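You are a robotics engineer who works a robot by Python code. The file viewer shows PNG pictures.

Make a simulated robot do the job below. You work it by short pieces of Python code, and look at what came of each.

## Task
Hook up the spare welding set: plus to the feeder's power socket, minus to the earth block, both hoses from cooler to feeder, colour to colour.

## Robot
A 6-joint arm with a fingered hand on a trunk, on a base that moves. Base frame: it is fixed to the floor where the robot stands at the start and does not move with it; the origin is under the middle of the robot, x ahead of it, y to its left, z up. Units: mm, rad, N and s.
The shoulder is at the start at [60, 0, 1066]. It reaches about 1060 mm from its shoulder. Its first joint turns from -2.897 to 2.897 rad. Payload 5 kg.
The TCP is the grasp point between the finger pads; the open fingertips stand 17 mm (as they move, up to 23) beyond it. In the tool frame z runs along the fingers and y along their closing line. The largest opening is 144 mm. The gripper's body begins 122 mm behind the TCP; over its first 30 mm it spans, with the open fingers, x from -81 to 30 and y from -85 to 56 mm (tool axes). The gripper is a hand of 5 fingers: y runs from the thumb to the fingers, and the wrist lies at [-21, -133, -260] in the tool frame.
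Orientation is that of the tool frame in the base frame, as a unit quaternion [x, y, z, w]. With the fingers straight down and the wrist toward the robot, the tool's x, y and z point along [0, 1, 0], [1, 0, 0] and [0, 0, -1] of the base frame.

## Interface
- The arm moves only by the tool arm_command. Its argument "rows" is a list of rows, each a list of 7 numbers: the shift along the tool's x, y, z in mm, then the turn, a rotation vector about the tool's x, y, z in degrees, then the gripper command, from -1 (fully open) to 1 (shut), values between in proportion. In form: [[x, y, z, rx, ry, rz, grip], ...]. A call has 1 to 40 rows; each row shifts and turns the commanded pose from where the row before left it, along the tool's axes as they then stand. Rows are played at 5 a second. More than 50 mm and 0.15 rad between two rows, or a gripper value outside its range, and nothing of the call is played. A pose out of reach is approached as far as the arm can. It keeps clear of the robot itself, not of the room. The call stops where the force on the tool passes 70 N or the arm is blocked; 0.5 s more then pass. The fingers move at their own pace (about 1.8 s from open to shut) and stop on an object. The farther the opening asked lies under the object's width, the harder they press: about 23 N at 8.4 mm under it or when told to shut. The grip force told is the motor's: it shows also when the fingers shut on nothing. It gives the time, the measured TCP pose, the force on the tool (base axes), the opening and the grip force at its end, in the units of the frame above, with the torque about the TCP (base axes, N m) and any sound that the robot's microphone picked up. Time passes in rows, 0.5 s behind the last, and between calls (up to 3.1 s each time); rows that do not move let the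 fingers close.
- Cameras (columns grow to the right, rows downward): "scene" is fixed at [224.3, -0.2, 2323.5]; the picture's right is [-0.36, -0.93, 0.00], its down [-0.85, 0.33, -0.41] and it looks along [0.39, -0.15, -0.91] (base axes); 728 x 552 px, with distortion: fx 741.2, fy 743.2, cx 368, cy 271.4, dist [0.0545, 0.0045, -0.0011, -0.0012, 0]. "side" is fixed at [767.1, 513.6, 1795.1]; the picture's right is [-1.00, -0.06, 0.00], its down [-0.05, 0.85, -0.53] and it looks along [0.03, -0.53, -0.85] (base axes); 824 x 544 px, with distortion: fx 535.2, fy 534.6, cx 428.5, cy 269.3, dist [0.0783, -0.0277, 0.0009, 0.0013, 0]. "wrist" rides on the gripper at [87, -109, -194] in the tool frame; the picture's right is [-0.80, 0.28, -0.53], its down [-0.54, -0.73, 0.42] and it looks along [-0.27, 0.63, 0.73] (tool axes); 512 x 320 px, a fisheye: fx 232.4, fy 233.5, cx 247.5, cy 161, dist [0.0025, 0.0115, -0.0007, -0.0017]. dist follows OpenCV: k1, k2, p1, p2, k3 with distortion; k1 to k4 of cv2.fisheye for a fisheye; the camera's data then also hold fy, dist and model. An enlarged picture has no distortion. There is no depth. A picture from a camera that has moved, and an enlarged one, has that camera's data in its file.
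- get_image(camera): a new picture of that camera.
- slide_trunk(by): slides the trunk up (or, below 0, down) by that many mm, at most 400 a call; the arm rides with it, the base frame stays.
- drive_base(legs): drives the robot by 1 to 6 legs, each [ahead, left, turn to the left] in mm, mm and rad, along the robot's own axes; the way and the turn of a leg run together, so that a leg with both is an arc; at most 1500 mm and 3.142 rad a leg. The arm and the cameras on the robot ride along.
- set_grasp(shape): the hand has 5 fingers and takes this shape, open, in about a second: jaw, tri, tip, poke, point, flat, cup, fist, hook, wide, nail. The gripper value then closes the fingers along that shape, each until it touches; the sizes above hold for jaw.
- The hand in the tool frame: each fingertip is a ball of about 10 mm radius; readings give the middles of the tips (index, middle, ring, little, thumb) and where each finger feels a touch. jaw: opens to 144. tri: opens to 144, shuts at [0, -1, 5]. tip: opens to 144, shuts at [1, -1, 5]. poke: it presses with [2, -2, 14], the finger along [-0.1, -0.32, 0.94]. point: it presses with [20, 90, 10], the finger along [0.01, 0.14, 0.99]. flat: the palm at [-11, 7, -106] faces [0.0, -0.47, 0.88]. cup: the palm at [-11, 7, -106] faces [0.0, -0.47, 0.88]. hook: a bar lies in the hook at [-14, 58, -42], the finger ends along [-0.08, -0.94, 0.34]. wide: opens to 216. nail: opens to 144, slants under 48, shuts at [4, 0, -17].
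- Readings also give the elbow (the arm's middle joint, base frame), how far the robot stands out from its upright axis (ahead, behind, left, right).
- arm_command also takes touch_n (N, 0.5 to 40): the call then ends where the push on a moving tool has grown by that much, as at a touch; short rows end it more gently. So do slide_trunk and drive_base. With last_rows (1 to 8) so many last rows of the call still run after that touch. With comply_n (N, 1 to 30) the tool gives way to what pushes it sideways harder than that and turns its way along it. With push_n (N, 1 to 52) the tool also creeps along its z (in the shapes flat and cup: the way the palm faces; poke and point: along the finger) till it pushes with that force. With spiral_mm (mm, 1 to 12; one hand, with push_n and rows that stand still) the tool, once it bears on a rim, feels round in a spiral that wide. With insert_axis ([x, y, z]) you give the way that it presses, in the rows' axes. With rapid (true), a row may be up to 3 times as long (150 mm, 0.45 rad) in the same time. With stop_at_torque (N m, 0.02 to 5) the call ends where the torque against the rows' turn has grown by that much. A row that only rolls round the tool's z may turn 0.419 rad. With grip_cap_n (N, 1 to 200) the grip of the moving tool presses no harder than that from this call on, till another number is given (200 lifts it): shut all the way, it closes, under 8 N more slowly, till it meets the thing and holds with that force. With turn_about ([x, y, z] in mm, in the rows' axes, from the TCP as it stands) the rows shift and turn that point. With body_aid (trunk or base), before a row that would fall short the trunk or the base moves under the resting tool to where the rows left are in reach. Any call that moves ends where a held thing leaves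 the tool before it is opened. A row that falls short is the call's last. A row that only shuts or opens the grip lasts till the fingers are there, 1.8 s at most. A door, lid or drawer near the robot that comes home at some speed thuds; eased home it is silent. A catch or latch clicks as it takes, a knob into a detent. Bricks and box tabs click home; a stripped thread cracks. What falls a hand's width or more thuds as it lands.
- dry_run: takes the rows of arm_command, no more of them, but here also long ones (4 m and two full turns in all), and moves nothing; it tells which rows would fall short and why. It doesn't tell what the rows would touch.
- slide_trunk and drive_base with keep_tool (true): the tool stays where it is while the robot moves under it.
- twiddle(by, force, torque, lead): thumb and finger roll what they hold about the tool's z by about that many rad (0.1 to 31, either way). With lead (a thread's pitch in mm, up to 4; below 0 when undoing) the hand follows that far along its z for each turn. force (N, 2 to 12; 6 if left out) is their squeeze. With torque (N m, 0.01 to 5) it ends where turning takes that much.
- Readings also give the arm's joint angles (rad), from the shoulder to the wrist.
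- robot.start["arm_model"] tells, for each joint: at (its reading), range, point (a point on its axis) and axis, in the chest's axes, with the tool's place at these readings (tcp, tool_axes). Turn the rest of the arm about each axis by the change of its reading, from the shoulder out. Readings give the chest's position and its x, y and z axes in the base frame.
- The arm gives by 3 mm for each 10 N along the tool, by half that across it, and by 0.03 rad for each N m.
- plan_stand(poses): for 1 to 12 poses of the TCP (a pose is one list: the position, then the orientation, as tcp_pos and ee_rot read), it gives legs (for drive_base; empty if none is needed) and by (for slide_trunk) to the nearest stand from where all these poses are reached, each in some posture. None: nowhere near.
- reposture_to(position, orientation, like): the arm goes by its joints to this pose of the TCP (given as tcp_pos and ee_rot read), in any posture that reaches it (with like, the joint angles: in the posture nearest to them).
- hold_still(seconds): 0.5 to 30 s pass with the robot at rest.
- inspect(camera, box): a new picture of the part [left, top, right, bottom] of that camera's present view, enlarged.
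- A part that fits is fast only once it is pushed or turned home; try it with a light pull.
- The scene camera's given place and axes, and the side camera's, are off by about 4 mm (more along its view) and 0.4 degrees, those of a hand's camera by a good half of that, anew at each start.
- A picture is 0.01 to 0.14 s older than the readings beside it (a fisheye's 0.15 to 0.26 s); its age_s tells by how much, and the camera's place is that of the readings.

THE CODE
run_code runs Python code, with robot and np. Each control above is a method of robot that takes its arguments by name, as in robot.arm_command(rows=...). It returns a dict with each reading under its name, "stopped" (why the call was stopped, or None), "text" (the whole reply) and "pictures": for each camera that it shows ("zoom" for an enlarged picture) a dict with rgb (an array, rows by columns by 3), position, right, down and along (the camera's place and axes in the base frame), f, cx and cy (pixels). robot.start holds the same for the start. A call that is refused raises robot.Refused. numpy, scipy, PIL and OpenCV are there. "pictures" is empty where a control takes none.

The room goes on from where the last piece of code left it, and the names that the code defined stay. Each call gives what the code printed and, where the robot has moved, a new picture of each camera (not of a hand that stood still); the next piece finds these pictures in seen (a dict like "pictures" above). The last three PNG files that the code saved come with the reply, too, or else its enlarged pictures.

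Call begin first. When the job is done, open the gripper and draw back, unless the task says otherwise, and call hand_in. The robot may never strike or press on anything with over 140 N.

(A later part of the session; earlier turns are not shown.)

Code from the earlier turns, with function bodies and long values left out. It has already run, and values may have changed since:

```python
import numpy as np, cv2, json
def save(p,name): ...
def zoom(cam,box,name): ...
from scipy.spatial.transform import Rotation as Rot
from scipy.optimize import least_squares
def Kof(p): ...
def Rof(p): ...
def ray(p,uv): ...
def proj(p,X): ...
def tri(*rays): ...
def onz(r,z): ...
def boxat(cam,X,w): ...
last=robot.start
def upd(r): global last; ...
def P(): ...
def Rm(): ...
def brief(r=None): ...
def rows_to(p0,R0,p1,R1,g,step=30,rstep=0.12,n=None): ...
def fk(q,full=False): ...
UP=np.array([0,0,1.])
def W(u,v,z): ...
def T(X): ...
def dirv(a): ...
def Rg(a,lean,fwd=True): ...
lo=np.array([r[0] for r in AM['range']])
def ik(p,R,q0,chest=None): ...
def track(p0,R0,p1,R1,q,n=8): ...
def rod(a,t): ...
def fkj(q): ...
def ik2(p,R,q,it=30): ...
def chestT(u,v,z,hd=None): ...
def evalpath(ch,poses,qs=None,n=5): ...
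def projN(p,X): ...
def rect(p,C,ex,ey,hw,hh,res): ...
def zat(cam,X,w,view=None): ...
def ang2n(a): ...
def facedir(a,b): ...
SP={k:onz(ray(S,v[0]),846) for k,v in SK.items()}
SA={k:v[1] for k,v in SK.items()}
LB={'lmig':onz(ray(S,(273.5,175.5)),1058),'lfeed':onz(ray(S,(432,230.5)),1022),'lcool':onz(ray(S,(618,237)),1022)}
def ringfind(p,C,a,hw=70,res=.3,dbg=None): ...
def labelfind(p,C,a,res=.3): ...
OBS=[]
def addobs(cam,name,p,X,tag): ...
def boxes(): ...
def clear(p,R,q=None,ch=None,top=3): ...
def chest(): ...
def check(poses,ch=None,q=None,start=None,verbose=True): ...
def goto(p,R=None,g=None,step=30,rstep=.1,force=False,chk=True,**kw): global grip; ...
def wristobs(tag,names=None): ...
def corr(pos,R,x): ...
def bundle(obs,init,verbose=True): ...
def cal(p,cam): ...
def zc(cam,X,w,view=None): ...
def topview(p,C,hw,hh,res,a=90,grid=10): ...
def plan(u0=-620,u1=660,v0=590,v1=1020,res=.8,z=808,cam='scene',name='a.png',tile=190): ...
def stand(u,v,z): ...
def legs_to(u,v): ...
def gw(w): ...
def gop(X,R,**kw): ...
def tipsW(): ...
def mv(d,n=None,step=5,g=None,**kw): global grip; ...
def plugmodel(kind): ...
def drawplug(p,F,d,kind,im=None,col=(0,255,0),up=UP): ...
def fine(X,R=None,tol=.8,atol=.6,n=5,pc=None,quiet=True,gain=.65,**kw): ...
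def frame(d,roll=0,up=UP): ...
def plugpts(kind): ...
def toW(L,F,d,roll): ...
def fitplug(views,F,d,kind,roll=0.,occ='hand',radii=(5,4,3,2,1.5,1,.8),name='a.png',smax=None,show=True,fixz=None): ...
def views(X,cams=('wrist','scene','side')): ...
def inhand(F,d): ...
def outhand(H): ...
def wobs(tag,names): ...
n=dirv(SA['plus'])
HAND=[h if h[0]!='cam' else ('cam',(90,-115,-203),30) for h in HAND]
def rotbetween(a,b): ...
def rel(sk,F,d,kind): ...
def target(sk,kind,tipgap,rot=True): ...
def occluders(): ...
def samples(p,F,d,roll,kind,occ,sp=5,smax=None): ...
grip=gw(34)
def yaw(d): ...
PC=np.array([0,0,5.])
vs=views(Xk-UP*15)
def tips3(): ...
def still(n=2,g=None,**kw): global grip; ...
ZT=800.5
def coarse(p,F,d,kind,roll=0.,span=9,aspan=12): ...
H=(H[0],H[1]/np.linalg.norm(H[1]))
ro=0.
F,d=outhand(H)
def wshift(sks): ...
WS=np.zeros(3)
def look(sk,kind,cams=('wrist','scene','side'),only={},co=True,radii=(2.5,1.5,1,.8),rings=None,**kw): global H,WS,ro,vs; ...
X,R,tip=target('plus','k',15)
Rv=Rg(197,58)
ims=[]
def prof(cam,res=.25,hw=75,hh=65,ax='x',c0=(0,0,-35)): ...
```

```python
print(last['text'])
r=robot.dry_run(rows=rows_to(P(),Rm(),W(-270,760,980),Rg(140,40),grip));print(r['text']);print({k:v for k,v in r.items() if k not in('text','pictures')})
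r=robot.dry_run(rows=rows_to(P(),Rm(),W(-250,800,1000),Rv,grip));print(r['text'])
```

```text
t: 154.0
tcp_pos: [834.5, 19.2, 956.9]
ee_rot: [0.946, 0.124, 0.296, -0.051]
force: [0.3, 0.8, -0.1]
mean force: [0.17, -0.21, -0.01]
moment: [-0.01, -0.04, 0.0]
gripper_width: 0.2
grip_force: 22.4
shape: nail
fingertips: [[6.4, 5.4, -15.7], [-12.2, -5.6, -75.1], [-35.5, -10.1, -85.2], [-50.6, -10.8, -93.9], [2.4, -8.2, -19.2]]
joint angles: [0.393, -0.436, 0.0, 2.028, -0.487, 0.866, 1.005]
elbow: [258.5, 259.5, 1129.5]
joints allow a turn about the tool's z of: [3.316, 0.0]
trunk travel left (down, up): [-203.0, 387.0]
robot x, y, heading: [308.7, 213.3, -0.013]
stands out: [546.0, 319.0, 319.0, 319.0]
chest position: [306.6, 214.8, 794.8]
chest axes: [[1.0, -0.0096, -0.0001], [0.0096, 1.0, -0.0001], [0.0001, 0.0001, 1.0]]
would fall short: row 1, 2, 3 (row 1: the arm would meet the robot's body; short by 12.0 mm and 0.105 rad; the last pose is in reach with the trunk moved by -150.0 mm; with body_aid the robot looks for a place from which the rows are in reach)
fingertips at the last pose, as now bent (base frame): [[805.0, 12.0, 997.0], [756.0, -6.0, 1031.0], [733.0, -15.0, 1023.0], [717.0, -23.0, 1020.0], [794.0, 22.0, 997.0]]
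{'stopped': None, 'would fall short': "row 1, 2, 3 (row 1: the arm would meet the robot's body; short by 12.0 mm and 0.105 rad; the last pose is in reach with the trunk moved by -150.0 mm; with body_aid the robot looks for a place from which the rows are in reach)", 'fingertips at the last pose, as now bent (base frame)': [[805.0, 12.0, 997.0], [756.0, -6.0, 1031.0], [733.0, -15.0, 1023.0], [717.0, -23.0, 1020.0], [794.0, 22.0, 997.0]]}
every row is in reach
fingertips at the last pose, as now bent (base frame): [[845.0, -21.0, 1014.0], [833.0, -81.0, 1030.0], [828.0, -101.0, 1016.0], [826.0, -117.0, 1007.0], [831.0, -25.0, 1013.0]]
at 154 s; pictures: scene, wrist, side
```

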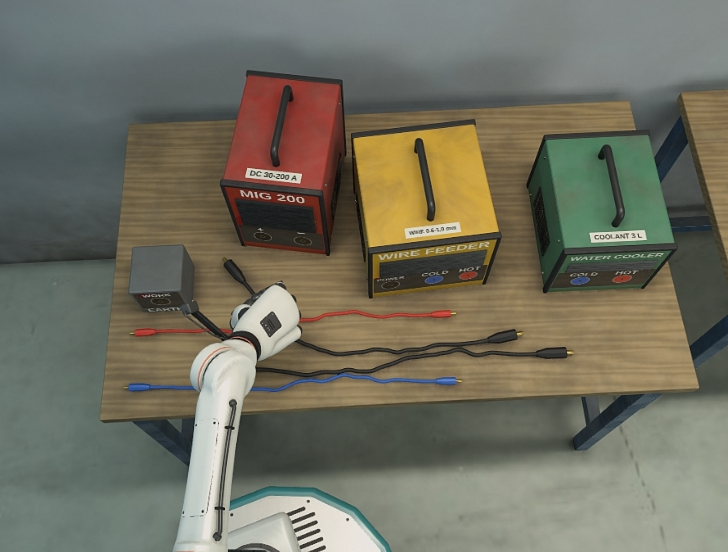

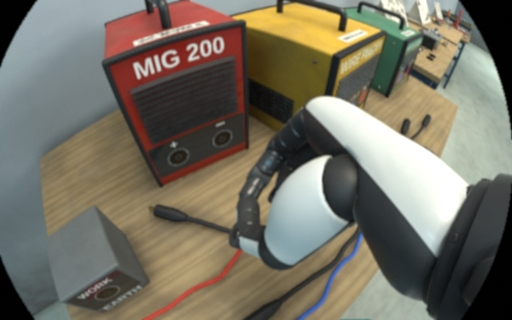

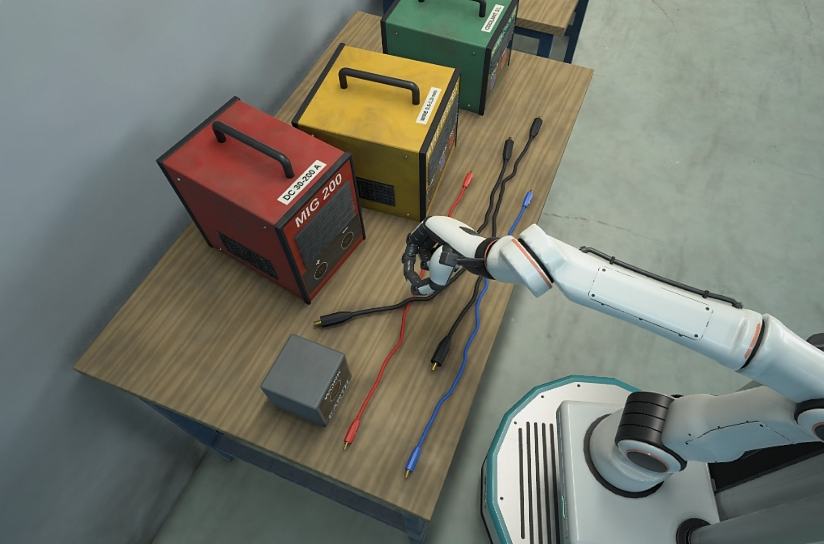

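```python
lo[1]=-0.40
def goto(p,R=None,g=None,step=30,rstep=.1,force=False,chk=True,**kw):
    global grip
    R=Rm() if R is None else R;p=np.array(p,float)
    if chk and not force and not check([(p,R)],verbose=False):
        check([(p,R)]);raise RuntimeError('path check failed')
    if g is not None: grip=g
    rows=rows_to(P(),Rm(),p,R,grip,step,rstep)
    dr=robot.dry_run(rows=rows if len(rows)<=40 else rows_to(P(),Rm(),p,R,grip,n=40))
    if dr.get('would fall short'): raise RuntimeError(dr['text'])
    for i in range(0,len(rows),40):
        r=upd(robot.arm_command(rows=rows[i:i+40],**kw))
        if r['stopped']: print('STOPPED',r['stopped']);break
    e=P()-p;ea=np.degrees(Rot.from_matrix(Rm()@R.T).as_rotvec())
    print('at',T(P()),'err',T(e),'aerr',T(ea),'F',T(last['force']),'w',last['gripper_width'],'gf',last['grip_force'])
    if (np.linalg.norm(e)>8 or np.linalg.norm(ea)>3 or r['stopped']) and 'touch_n' not in kw: raise RuntimeError('fell short: '+r['text'])
    return r
still(2,gw(30))
check([(W(-290,820,980),Rg(130,35)),(W(-340,800,1000),Rv)])
goto(W(-290,820,980),Rg(130,35),force=True)
goto(W(-340,800,1000),Rv)
ims=[]
for sh,w in (('nail',32),('nail',22),('nail',14),('tip',18),('tri',24),('jaw',24)):
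    if last['shape']!=sh: upd(robot.set_grasp(shape=sh))
    still(3,gw(w));print(sh,w,last['gripper_width'],last['fingertips'][0],last['fingertips'][1],last['fingertips'][4]);ims.append(prof('side',hh=50,c0=(0,0,-25)))
save(np.vstack([np.hstack(ims[:3]),np.hstack(ims[3:])]),'a.png')
```

```text
to [-290.  820.  980.] smin 0.24 marg 0.05 err 0.0 (117, 'idxP', 'migg') [ 0.4  -0.35  0.    1.92 -0.36  0.84  0.83]
  to [-340.  800. 1000.] smin 0.24 marg 0.06 err 0.2 (79, 'fore', 'feedg') [ 0.78  0.19  0.    1.52  0.52  1.89 -1.11]
at [-288.7   821.86  981.3 ] err [1.27 1.96 1.3 ] aerr [-0.04  0.27  0.2 ] F [ 0.2   0.69 -0.5 ] w 29.1 gf 0.1
at [-341.02  799.08  999.1 ] err [-1.06 -0.83 -0.9 ] aerr [ 0.11 -0.06 -0.34] F [ 0.32 -0.    0.4 ] w 29.1 gf 0.1
nail 32 30.6 [3.5, 26.1, -15.4] [-11.8, -6.0, -66.2] [2.5, -27.7, -16.2]
nail 22 21.7 [3.6, 21.5, -16.4] [-12.8, -5.7, -66.5] [3.3, -22.4, -16.8]
nail 14 13.8 [3.9, 17.3, -16.1] [-11.4, -5.9, -66.6] [2.7, -17.7, -17.9]
tip 18 17.5 [0.7, 18.4, 6.3] [-12.3, -5.2, -67.1] [-0.3, -19.2, 3.7]
tri 24 24.0 [11.7, 22.3, 6.1] [-12.2, 21.8, 5.3] [-0.4, -22.7, 4.9]
jaw 24 23.8 [7.7, 21.1, 5.7] [-15.9, 21.5, 4.2] [0.3, -24.6, 4.8]
at 175 s; pictures: scene, wrist, side, a.png
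```

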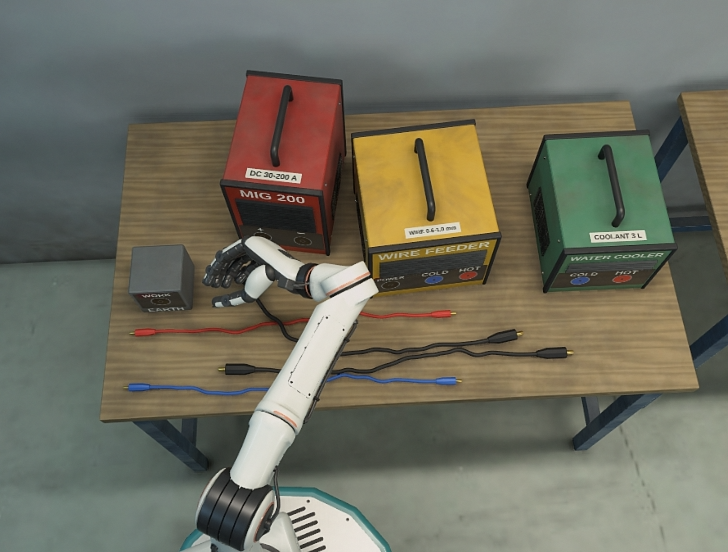

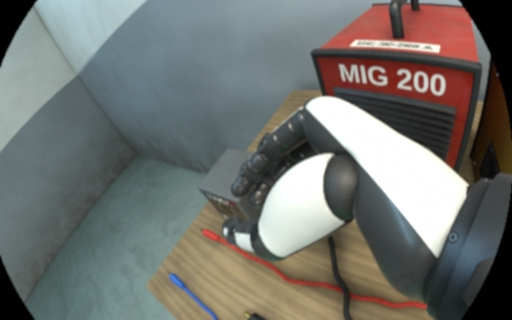

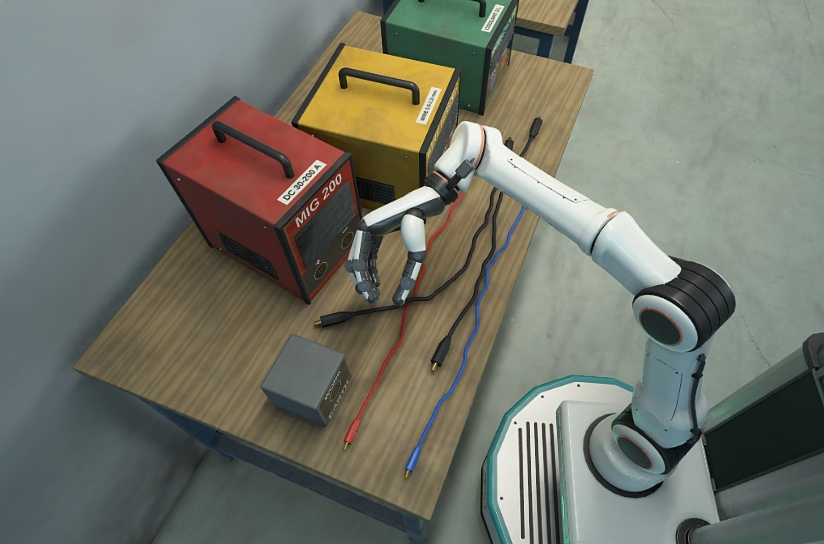

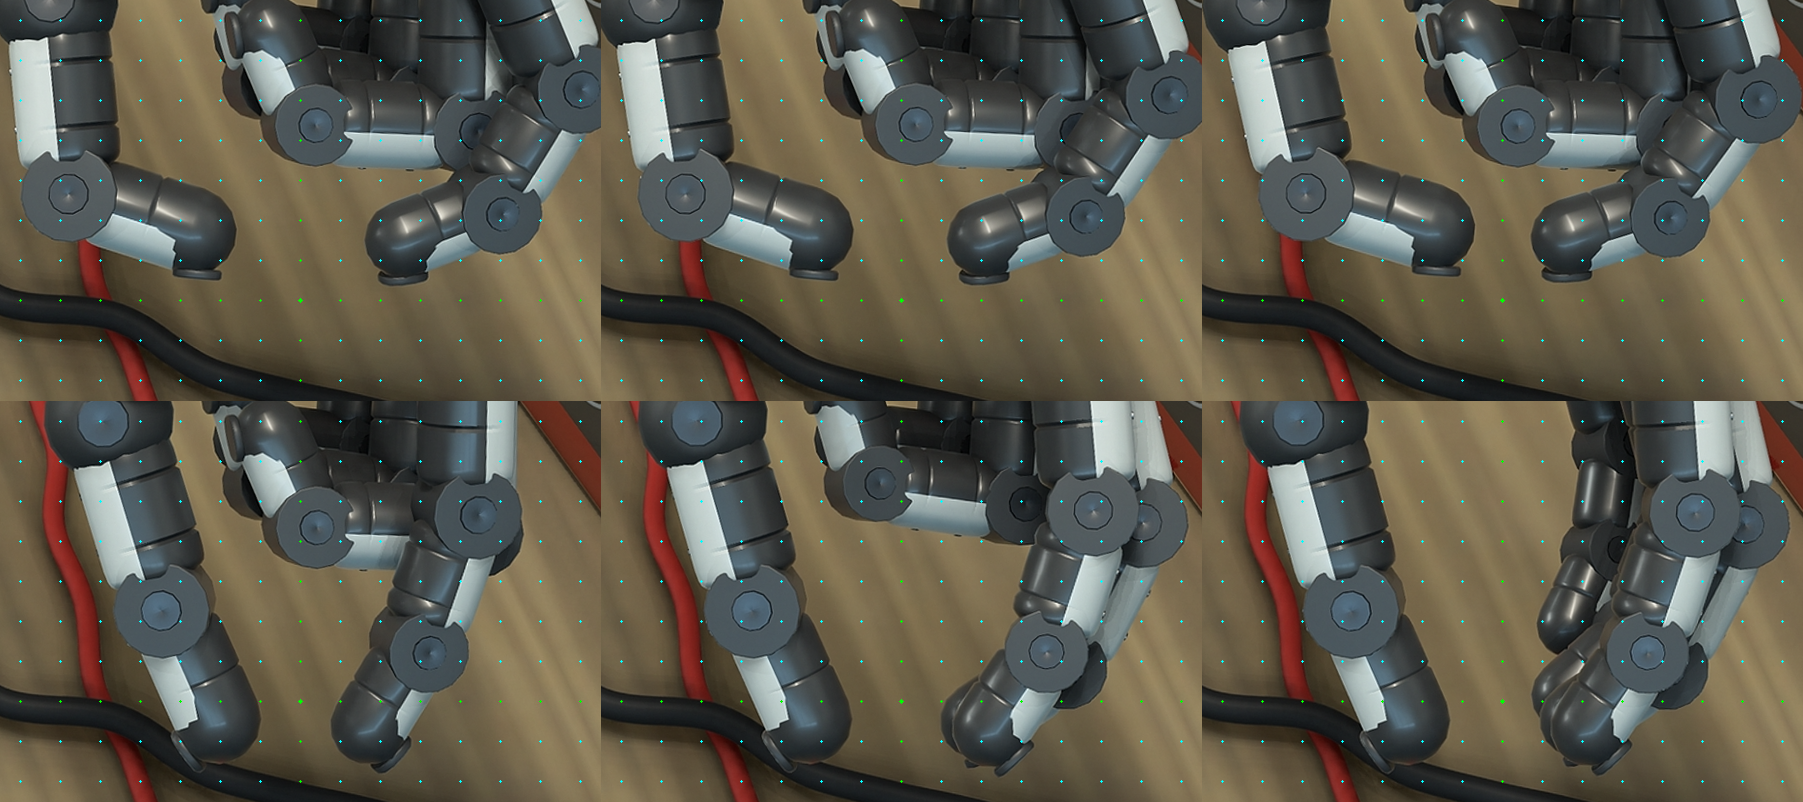

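```python
gop(W(-150,790,1000),Rg(150,35))
e=dirv(SA['plus']-90)
C=SP['plus']-e*35+UP*45
a=zc('side',C,60);b=zc('scene',C,60)
def mark(p,pts_):
    im=p['rgb'].copy()
    for X in pts_: q=proj(p,X);cv2.circle(im,(int(q[0]),int(q[1])),2,(0,255,0),-1)
    return im
save(np.hstack([a['rgb'][:540],b['rgb'][:540]]),'a.png');print(a['rgb'].shape,b['rgb'].shape)
Za,Zb=a,b
```

```text
at [-147.07  788.18 1007.7 ] err [ 0.43 -0.29  3.6 ] aerr [-0.04 -0.05  0.16] F [ 0.51  1.01 -0.6 ] w 23.8 gf 0.0
(543, 824, 3) (549, 728, 3)
at 177 s; pictures: scene, wrist, side, a.png
```

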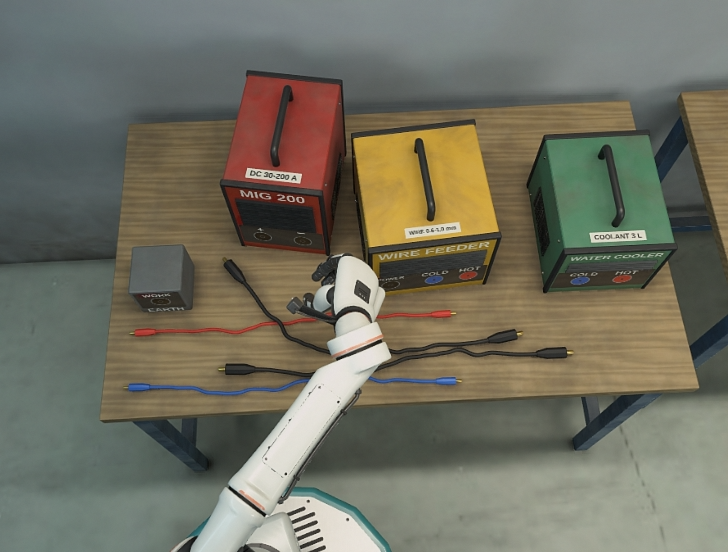

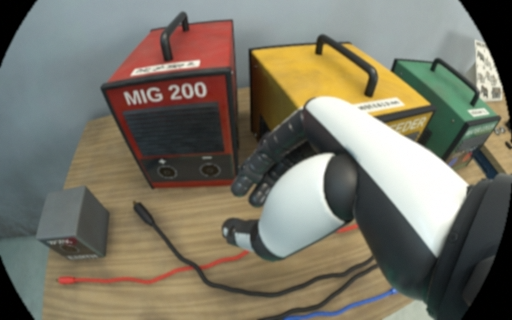

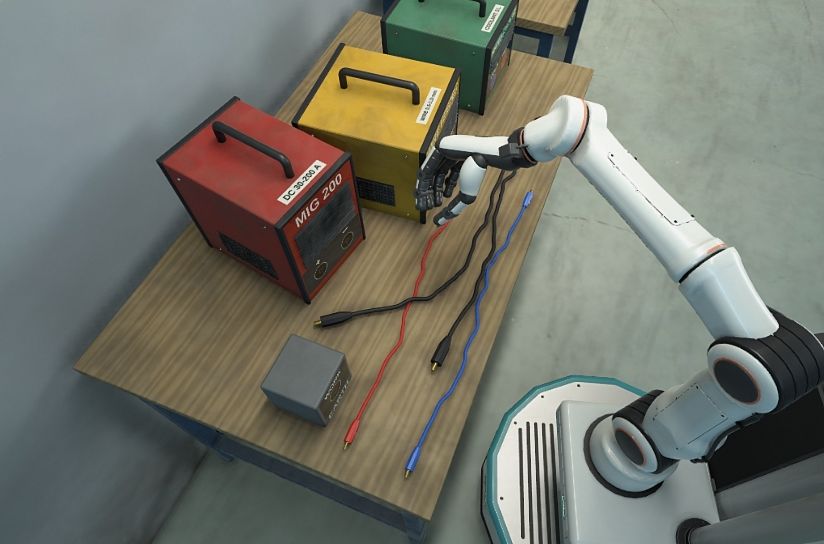

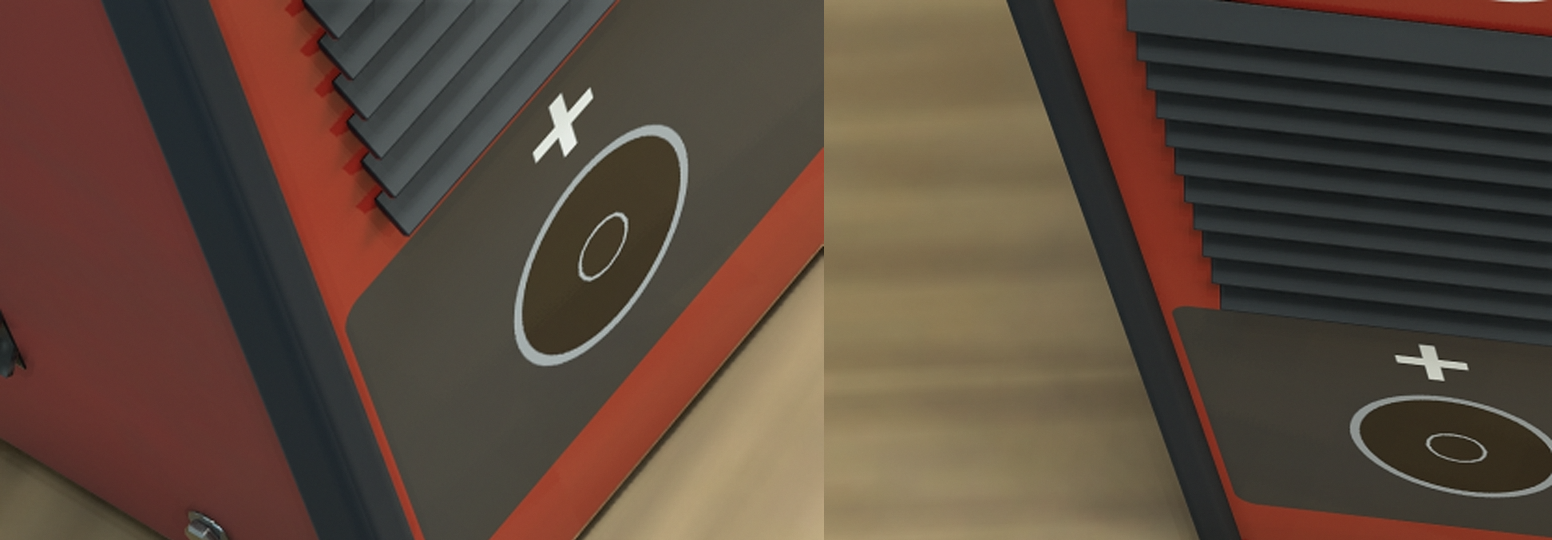

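```python
X,er=tri(ray(Za,(409,235)),ray(Zb,(397,309)));x=X-SP['plus'];print('louvre right %.1f up %.1f ahead %.1f'%(x@e,x[2],x@n),er)
def findplug(tip_uv,rear_uv,kind,cam='scene',cams=('scene','side'),name='a.png',occ='hand'):
    pc_=cal(robot.start['pictures'][cam],cam);z=ZT+plugmodel(kind)['af']/2
    a=onz(ray(pc_,tip_uv),z);b=onz(ray(pc_,rear_uv),z);d=(a-b)/np.linalg.norm(a-b);F=a-d*plugmodel(kind)['pin']
    vs=[zc(c_,F-d*15,{'wrist':130,'scene':120,'side':135}[c_]) for c_ in cams]
    F,d=coarse(vs[0],F,d,kind,0.,span=6,aspan=9)
    return fitplug(vs,F,d,kind,radii=(3,2,1.5,1,.8),name=name,occ=occ)
Fk,dk,ro=findplug((223,258),(241,282),'k')
```

```text
louvre right -34.8 up 54.4 ahead -4.9 [0.027829980128509967, 0.02782998012842093]
fit F [-354.33  948.06  808.15] yaw 126.8 pitch -1.3 roll -0.7 good 0.98
at 177 s; pictures: a.png
```

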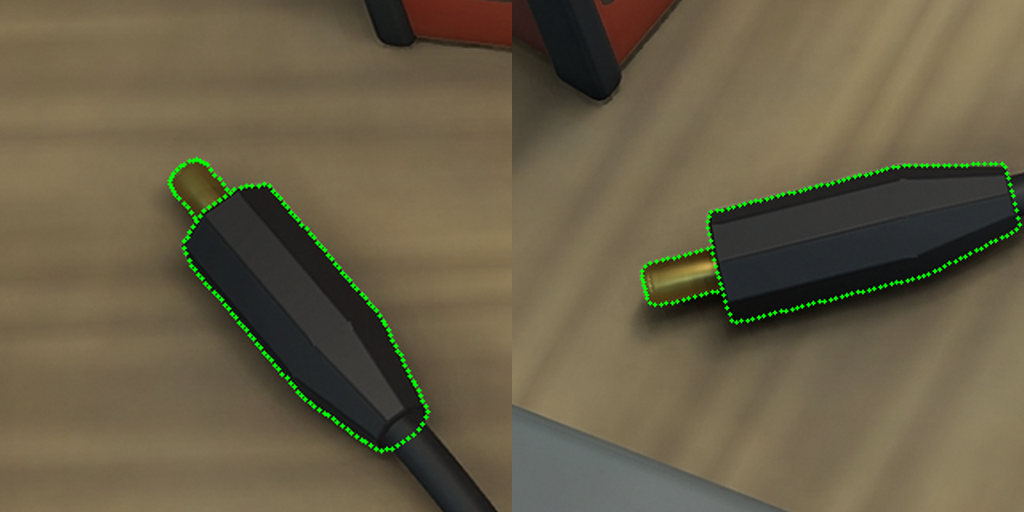

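```python
def bundle(obs,init,verbose=True):
    names=sorted({o['name'] for o in obs});tags=sorted({o['tag'] for o in obs if o['cam']=='wrist'});cams=['scene','side','wrist']
    x0=np.r_[np.zeros(18),np.zeros(6*len(tags)),np.concatenate([init[n] for n in names])]
    sc=np.array([1,1,1,.001,.001,.001])
    def f(x,full=False):
        c={k:x[6*i:6*i+6]*sc for i,k in enumerate(cams)};tg={t:x[18+6*i:24+6*i]*sc for i,t in enumerate(tags)};b=18+6*len(tags);pt={n:x[b+3*i:b+3*i+3] for i,n in enumerate(names)}
        res=[];mm=[]
        for o in obs:
            pos,R=corr(o['pos'],o['R'],c[o['cam']]+(tg[o['tag']] if o['cam']=='wrist' else 0))
            d=R@(pt[o['name']]-pos);e=np.cross(d,o['d']);mm.append(np.linalg.norm(e));res.append(e/(.15+np.linalg.norm(d)*1e-4))
        if full: return c,tg,pt,mm
        pri=np.r_[x[:6]/[4,4,8,7,7,7],x[6:12]/[4,4,8,7,7,7],x[12:18]/[2.5,2.5,4,4,4,4],x[18:b]/np.tile([.6,.6,.6,1.5,1.5,1.5],len(tags)),[(pt[k][2]-860)/.3 for k in SP]]
        return np.r_[np.concatenate(res),pri]
    s=least_squares(f,x0,loss='soft_l1',f_scale=2);c,tg,pt,mm=f(s.x,True)
    for k in c: print(k,c[k]/sc)
    print({n:T(pt[n]).round(1).tolist() for n in names});print('rms',np.sqrt(np.mean(np.square(mm))))
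    return c,tg,pt
CAL,tg,pt=bundle(OBS,{**SP,**LB})
for k in SP: SP[k]=pt[k]
for k in LB: LB[k]=pt[k]
ZT=800.
Fk,dk,ro=findplug((223,258),(241,282),'k',name='b.png')
HAND=[h if h[0]!='idxK' else ('idxK',(21,42,-88),13) for h in HAND]
_boxes=boxes
def boxes():
    return [(k,c_,A,h if not k.endswith('g') else np.array([h[0],5.5,h[2]])) for k,c_,A,h in _boxes()]
BOX={'mig':((-224.7,976.6),79.45,210,330,1074),'feed':((93,857.4),94.3,275,320,1034),'cool':((460.5,837.2),89.5,220,300,1004),'earth':((-485,841.3),90,110,100,917)}
def Rgr(a,lean,roll=0,fwd=True):
    "roll>0: hand tilts to the left of the pin's direction"
    return Rot.from_rotvec(-dirv(a)*np.radians(roll)).as_matrix()@Rg(a,lean,fwd)
dk[2]=0;dk/=np.linalg.norm(dk)
Rk=Rgr(yaw(dk),3,2);Xk=Fk-dk*38;print(Rk[:,2]@dirv(yaw(dk)+90))
R2=Rgr(72,3,2)
check([(Xk+UP*90,Rk),(Xk+UP*7,Rk),(Xk-dk*40+UP*50,Rk),(SP['plus']-n*85+UP*7,R2),(SP['plus']-n*38+UP*7,R2)])
```

```text
scene [ 0.75 -0.37 -3.67 -2.78  5.19 -2.45]
side [ 1.23  0.32 -3.72  0.98 -2.43  3.83]
wrist [ 0.59  1.7  -0.87  1.89 -2.48  1.17]
{'ccold': [415.2, 836.7, 860.0], 'chot': [505.3, 836.0, 860.0], 'earth': [-484.7, 840.8, 860.0], 'fcold': [102.0, 857.5, 860.0], 'fhot': [176.8, 863.2, 860.0], 'lcool': [460.4, 868.5, 1000.6], 'lfeed': [89.4, 888.6, 1030.7], 'lmig': [-218.8, 1007.2, 1070.8], 'minus': [-180.3, 967.6, 860.0], 'plus': [-268.8, 984.1, 859.9], 'power': [7.2, 850.3, 860.0]}
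rms 0.06323784945596353
fit F [-354.06  947.31  810.87] yaw 126.8 pitch -1.2 roll -0.5 good 0.97
-0.034847562124982
  to [-331.  917.  901.] smin 0.31 marg 0.23 err 0.1 (18, 'idxP', 'migg') [ 0.1   0.24  0.    1.37 -1.05  1.46  0.85]
  to [-331.  917.  818.] smin 0.33 marg 0.64 err 0.0 (18, 'idxP', 'migg') [ 0.1   0.25  0.    1.56 -1.03  1.26  1.05]
  to [-307.  885.  861.] smin 0.35 marg 0.53 err 0.0 (45, 'idxP', 'migg') [ 0.13  0.13  0.    1.6  -1.02  1.31  0.95]
  to [-284.  900.  867.] smin 0.17 marg 0.49 err 0.1 (21, 'cam', 'migg') [ 0.13  0.6   0.    0.94 -1.54  2.38  1.08]
  to [-276.  947.  867.] smin 0.07 marg 0.27 err 0.0 (0, 'thB', 'migg') [ 0.15  0.83  0.    0.54 -1.74  2.6   0.79]
at 177 s; pictures: b.png
```

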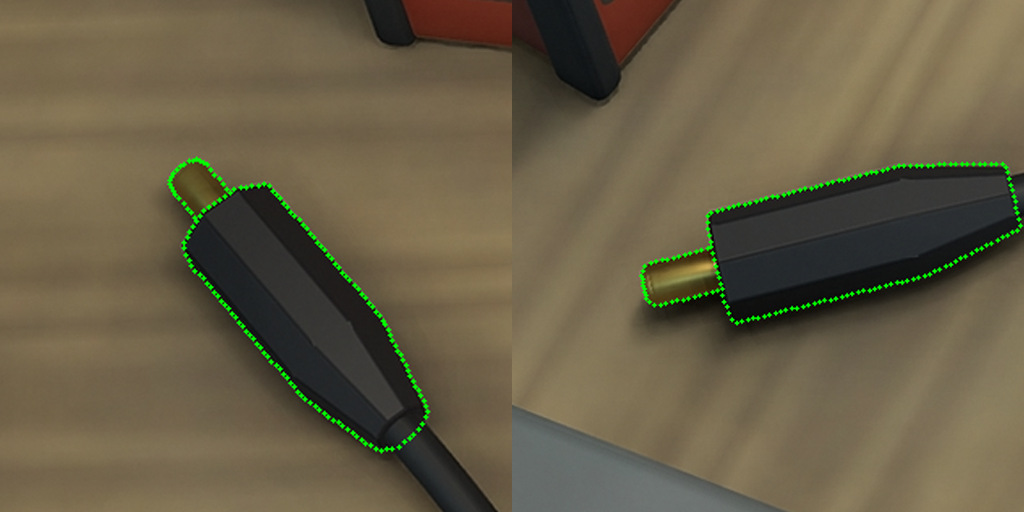

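```python
def findstand(poses,us,vs_,zs,top=6,qs=None):
    res=[];Rc=chest()[1]
    for u in us:
        for v in vs_:
            for z in zs:
                ch=(W(u,v,z),Rc);s,m,e,o=evalpath(ch,poses,n=3,qs=qs)
                if e<1 and m>0.08:
                    cl=min(min([c_ for c_ in clear(p,R,q,ch,top=12) if c_[1] in('upper','fore')]+[(999,)]) for (p,R),q in zip(poses,o))
                    if cl[0]>15: res.append((round(float(min(s,m*.6)),2),round(float(s),2),round(float(m),2),u,v,z,cl))
    res.sort(reverse=True)
    for r in res[:top]: print(r)
    return res
ps=[(Xk+UP*90,Rk),(Xk+UP*7,Rk),(SP['plus']-n*85+UP*7,Rgr(79,30)),(SP['plus']-n*38+UP*7,R2)]
res=findstand(ps,range(-550,-150,100),(180,220,255),(800,870,940,1010))
```

```text
(0.27, 0.27, 0.47, -350, 255, 1010, (999,))
(0.26, 0.26, 0.58, -350, 255, 940, (999,))
(0.26, 0.26, 0.58, -450, 255, 940, (999,))
(0.26, 0.26, 0.46, -250, 255, 1010, (999,))
(0.24, 0.24, 0.64, -250, 255, 940, (999,))
(0.24, 0.24, 0.52, -350, 220, 1010, (999,))
at 177 s; pictures: none, as the robot has not moved
```

```python
def restand(u,v,z,keep=True):
    if z is not None and abs(z-last['chest position'][2])>10:
        r=upd(robot.slide_trunk(by=float(z-last['chest position'][2]),keep_tool=keep));print('trunk',r['stopped'])
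    if u is not None:
        r=upd(robot.drive_base(legs=legs_to(u,v),keep_tool=keep));print('base',r['stopped'])
    print('chest',T(last['chest position']),'tcp',T(P()),np.array(last['joint angles']))
upd(robot.set_grasp(shape='tri'));still(2,gw(34))
gop(W(-300,870,940),Rgr(127,10))
restand(-350,250,950)
gop(Xk+UP*70,Rk);X=Xk.copy();X[2]=835;fine(X,Rk,tol=1)
WS,ok=wshift(['plus','minus']);print(T(WS),ok)
v=zc('wrist',Fk-dk*20,110);im=drawplug(v,Fk,dk,'k');save(im,'a.png')
```

```text
at [-300.53  867.64  941.8 ] err [-1.08 -1.56 -3.12] aerr [ 0.22 -0.41 -0.44] F [ 0.42  0.66 -0.2 ] w 34.0 gf 0.1
trunk None
base None
chest [-351.18  246.94  949.5 ] tcp [-299.3  867.1  942. ] [ 0.31 -0.02  0.    1.96 -0.85  0.89  1.11]
at [-331.91  916.01  885.1 ] err [-0.63 -0.56 -0.76] aerr [-0.27 -0.15  0.02] F [ 0.41  0.34 -0.2 ] w 34.0 gf 0.0
fine: err [-0.24 -0.15  0.31] aerr [-0.27 -0.15  0.02] F [ 0.6   0.09 -0.1 ] n 2
[0. 0. 0.] []
at 191 s; pictures: scene, wrist, side, a.png
```

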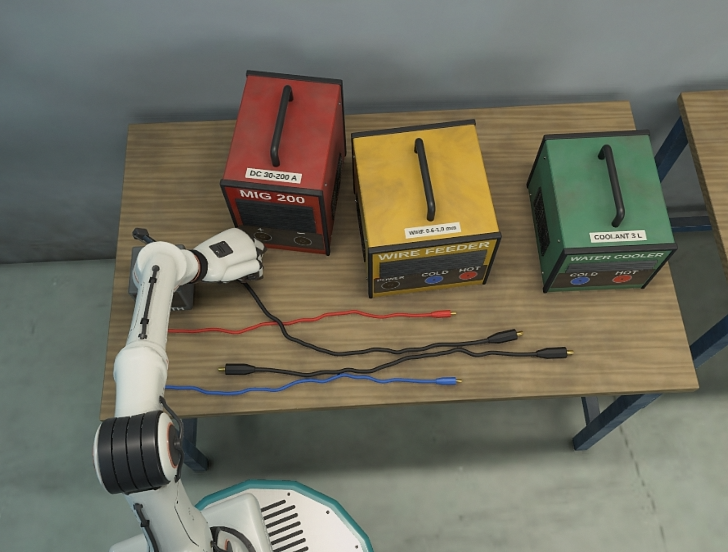

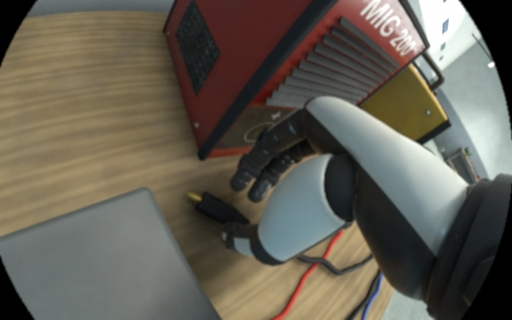

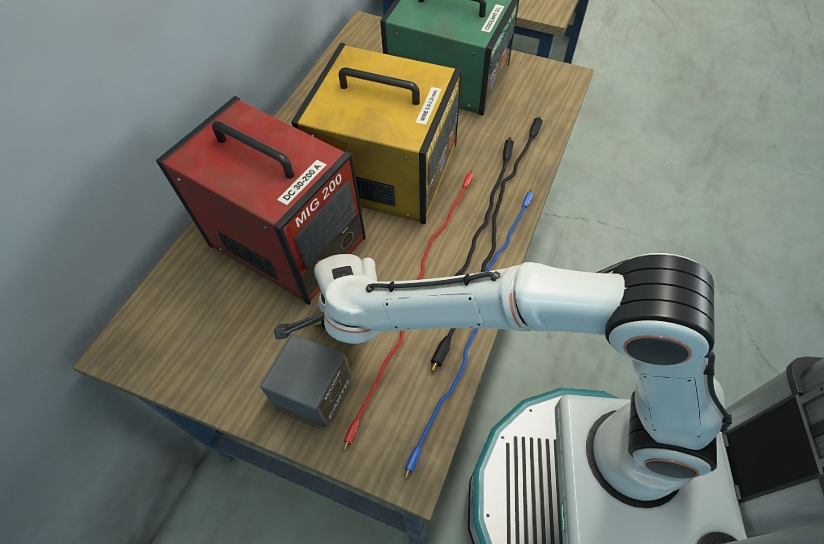

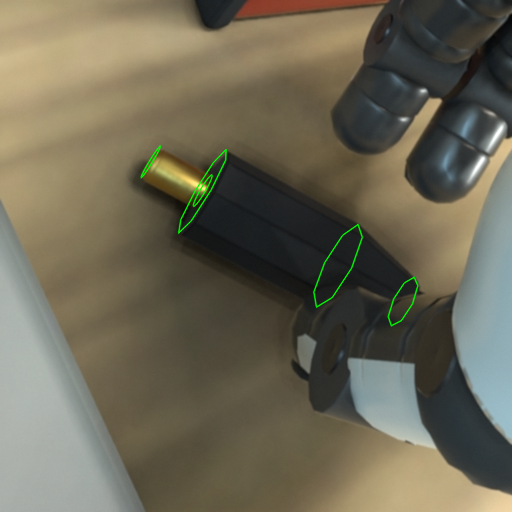

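```python
def ft(): print('   tips',[last['fingertips'][i] for i in (0,1,4)],'touch',[t for t in last.get('touch',[]) if t],'w',last['gripper_width'],'gf',last['grip_force'],'F',T(last['force']),'t',last['t'])
r=mv(-UP*28,step=2,touch_n=2.5);print(tips3(),T(P()+Rm()@PC-Xk));ft()
r=still(4,push_n=4);print(tips3());ft()
r=still(5,1.0,push_n=4,grip_cap_n=12);print(tips3(),r['stopped']);ft()
mv(UP*15,step=4);ft()
H=inhand(Fk+UP*15,dk);ro=0.
look(None,'k',('wrist',),name='a.png')
upd(robot.hold_still(seconds=5));ft()
look(None,'k',('wrist',),name='b.png')
```

```text
at [-332.32  915.98  818.6 ] F [-0.1  -0.03  1.3 ] w 34.0 gf 0.1 stop stopped in row 13: the force on the tool changed by as much as was asked; the commanded pose now lies on the row's line, as far along as the tool got
[[-318.6, 942.2, 815.0], [-303.3, 922.4, 813.8], [-354.1, 899.3, 813.5]] [-1.05 -0.6   2.74]
   tips [[12.5, 26.6, 5.1], [-12.6, 26.9, 5.0], [-0.4, -27.6, 4.2]] touch [[4.3, -32.9, 17.9]] w 34.0 gf 0.1 F [-0.1  -0.03  1.3 ] t 194.1
[[-318.1, 942.0, 814.8], [-302.8, 922.2, 813.6], [-354.1, 899.1, 813.2]]
   tips [[12.5, 26.6, 5.1], [-12.6, 26.9, 5.0], [-0.3, -28.0, 4.3]] touch [[6.3, -32.5, 17.5]] w 34.1 gf 0.0 F [-1.23  0.23  3.8 ] t 195.1
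[[-324.8, 937.3, 813.3], [-311.7, 915.5, 811.9], [-347.7, 904.6, 813.9]] None
   tips [[12.6, 18.2, 6.2], [-12.7, 15.6, 6.2], [0.3, -19.7, 3.6]] touch [[12.4, 10.1, 4.9], [-10.8, 8.0, 5.2], [0.4, -14.5, 6.1]] w 16.1 gf 12.2 F [ 0.37 -1.14  4.8 ] t 197.2
at [-332.12  917.31  831.  ] F [-0.07 -0.44 -1.1 ] w 15.7 gf 12.1 stop None
   tips [[12.6, 18.2, 6.2], [-12.7, 15.6, 6.2], [0.3, -21.4, 3.5]] touch [[13.1, 10.8, 4.8], [-10.3, 8.1, 4.7], [-0.1, -12.2, 4.5]] w 15.7 gf 12.1 F [-0.07 -0.44 -1.1 ] t 198.3
  wshift [0. 0. 0.] []
fit F [-354.86  947.7   821.57] yaw 126.9 pitch -2.4 roll 5.2 good 0.96
  H [37.33 -0.37 11.27] [-0.29  5.39]
   tips [[12.0, 17.4, 5.2], [-13.3, 15.2, 4.0], [1.2, -21.0, 4.0]] touch [[11.9, 10.3, 5.1], [-11.4, 8.0, 5.0], [0.0, -12.0, 4.9]] w 16.2 gf 12.1 F [-0.03  0.1  -1.2 ] t 203.8
  wshift [0. 0. 0.] []
fit F [-355.14  947.76  822.98] yaw 125.9 pitch -2.0 roll 1.0 good 0.97
  H [37.63 -0.51  9.76] [0.78 4.98]
at 204 s; pictures: scene, wrist, side, a.png, b.png
```

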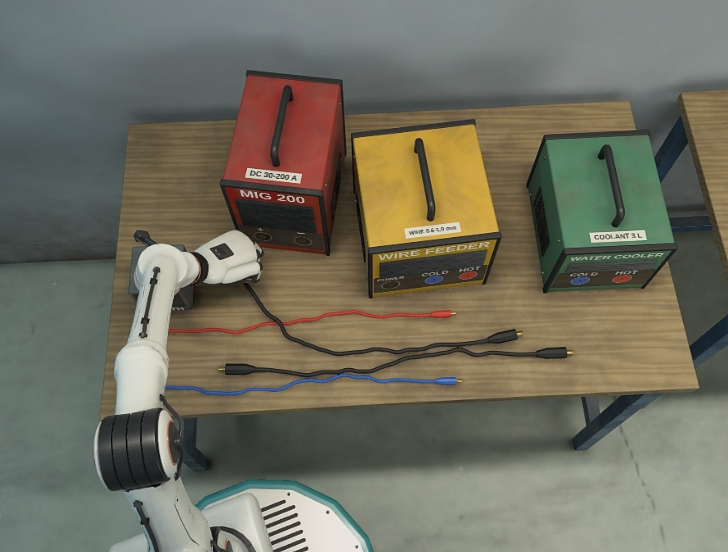

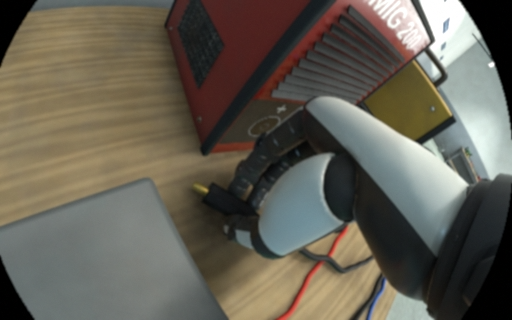

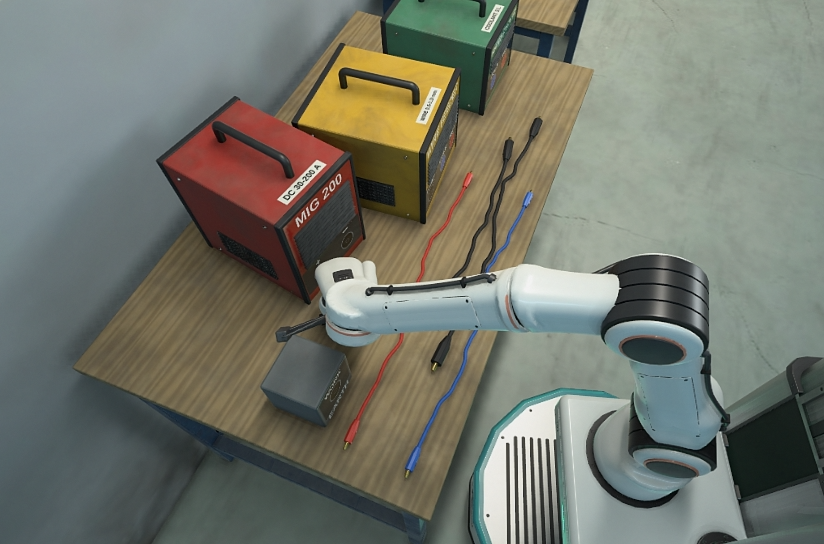

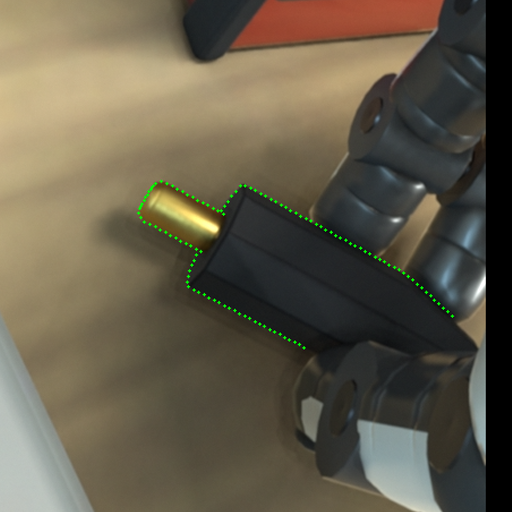

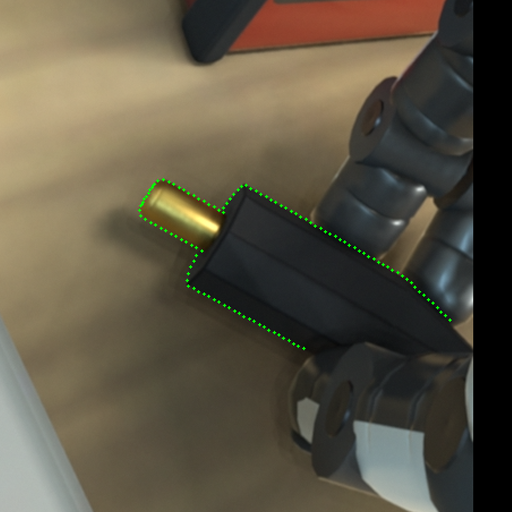

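```python
def pt_pose(X,R,pc): return np.array(X)-R@pc
gop(Xk-dk*30+UP*45,Rgr(115,5),step=8,rstep=.05)
gop(SP['plus']-n*85+UP*3,Rgr(85,33),step=8,rstep=.05);ft()
look('plus','k',rings=['plus','minus'])
```

```text
at [-313.82  891.4   861.7 ] err [-0.68 -1.08  0.85] aerr [-0.02 -0.1   0.23] F [-0.15  0.79 -1.3 ] w 16.1 gf 12.4
at [-284.84  896.71  866.8 ] err [-0.25 -1.07 -0.33] aerr [ 0.19  0.15 -0.18] F [ 0.64  1.26 -1.3 ] w 15.3 gf 11.9
   tips [[11.8, 17.1, 5.1], [-11.5, 14.7, 5.3], [0.1, -21.2, 4.2]] touch [[12.4, 8.8, 5.5], [-11.4, 7.8, 4.6], [0.3, -12.4, 5.6]] w 15.3 gf 11.9 F [ 0.64  1.26 -1.3 ] t 209.7
  wshift [ 0.12 -0.23  0.03] ['plus', 'minus']
fit F [-282.01  934.52  880.18] yaw 87.4 pitch 28.8 roll 0.3 good 0.95
  H [39.2  -0.94  9.59] [-2.46  4.22]
  tip right -5.9 up 28.0 ahead -37.2 | face right -3.9 up 20.3 ahead -51.1 | dir right -7.0 up 28.8 deg
at 210 s; pictures: scene, wrist, side, a.png
```

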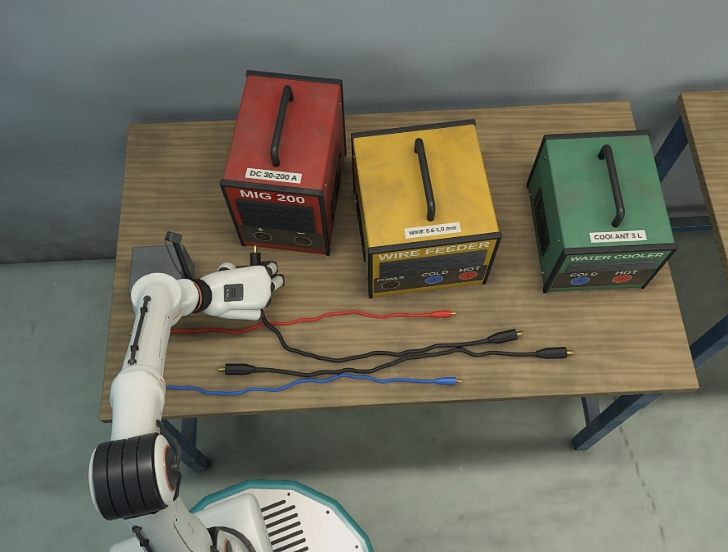

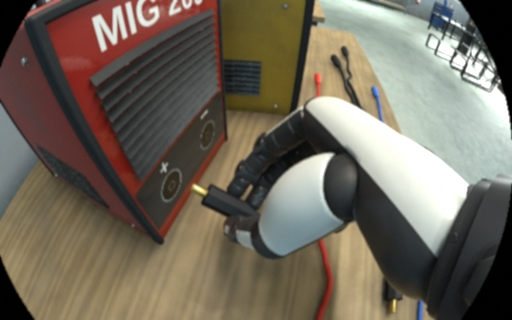

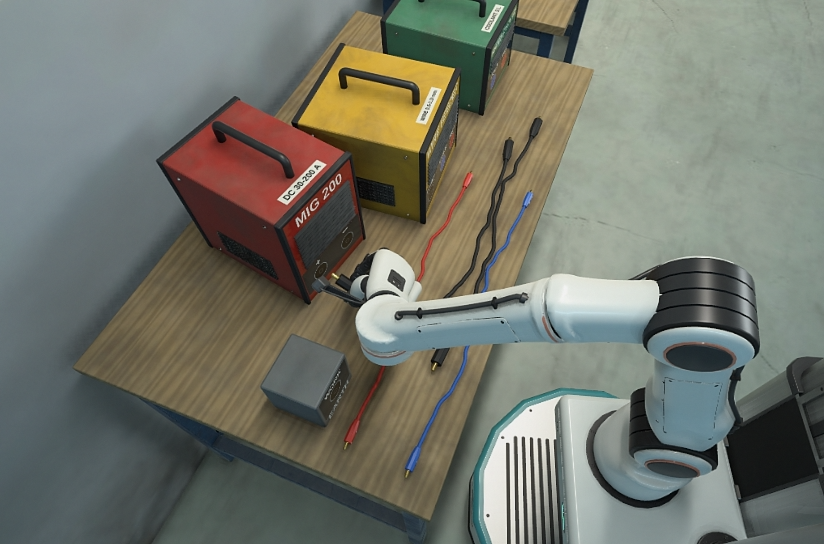

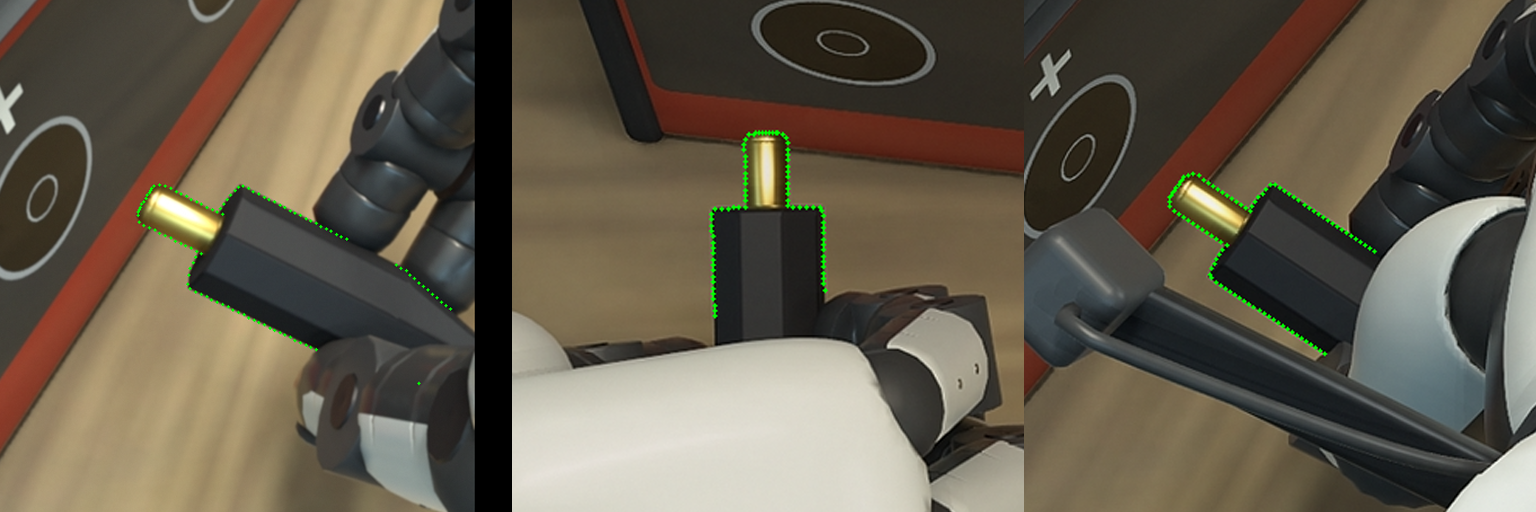

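```python
H0=H
Rt=Rgr(79.45,4,2);R=rotbetween(Rt@H[1],n)@Rt;tip=H[0]+H[1]*16
check([(pt_pose(SP['plus']-n*32,R,tip),R),(pt_pose(SP['plus']+n*16,R,tip),R)])
goto(pt_pose(SP['plus']-n*32,R,tip),R,step=6,rstep=.05)
fine(SP['plus']-n*22,R,pc=tip,n=4);ft()
look('plus','k',('wrist','scene','side'),only={'scene':99,'side':99},co=False,name='a.png')
```

```text
to [-286.  898.  867.] smin 0.33 marg 0.65 err 0.2 (30, 'cam', 'migg') [ 0.19  0.48  0.    1.5  -1.18  1.68  1.62]
  to [-277.  945.  867.] smin 0.28 marg 1.01 err 0.0 (9, 'thB', 'migg') [ 0.22  0.61  0.    1.29 -1.21  1.74  1.53]
at [-284.    898.98  867.4 ] err [1.85 1.06 0.82] aerr [-0.17 -0.27  0.15] F [ 0.51  0.38 -0.6 ] w 16.0 gf 12.0
fine: err [ 0.69 -0.18 -0.28] aerr [-0.05 -0.26  0.16] F [ 1.23 -0.23  0.  ] n 1
   tips [[11.8, 17.1, 5.1], [-13.1, 14.6, 4.9], [0.1, -21.2, 4.2]] touch [[11.8, 9.0, 5.4], [-10.7, 8.8, 4.9], [0.2, -11.6, 5.4]] w 16.0 gf 11.9 F [ 1.23 -0.23  0.  ] t 213.6
  wshift [0. 0. 0.] []
fit F [-275.55  947.39  858.43] yaw 79.4 pitch 0.9 roll 6.2 good 0.98
  H [40.09 -1.73 10.88] [-2.26  3.25]
  tip right 0.1 up -1.3 ahead -21.3 | face right 0.1 up -1.5 ahead -37.3 | dir right 0.0 up 0.9 deg
at 214 s; pictures: scene, wrist, side, a.png
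```

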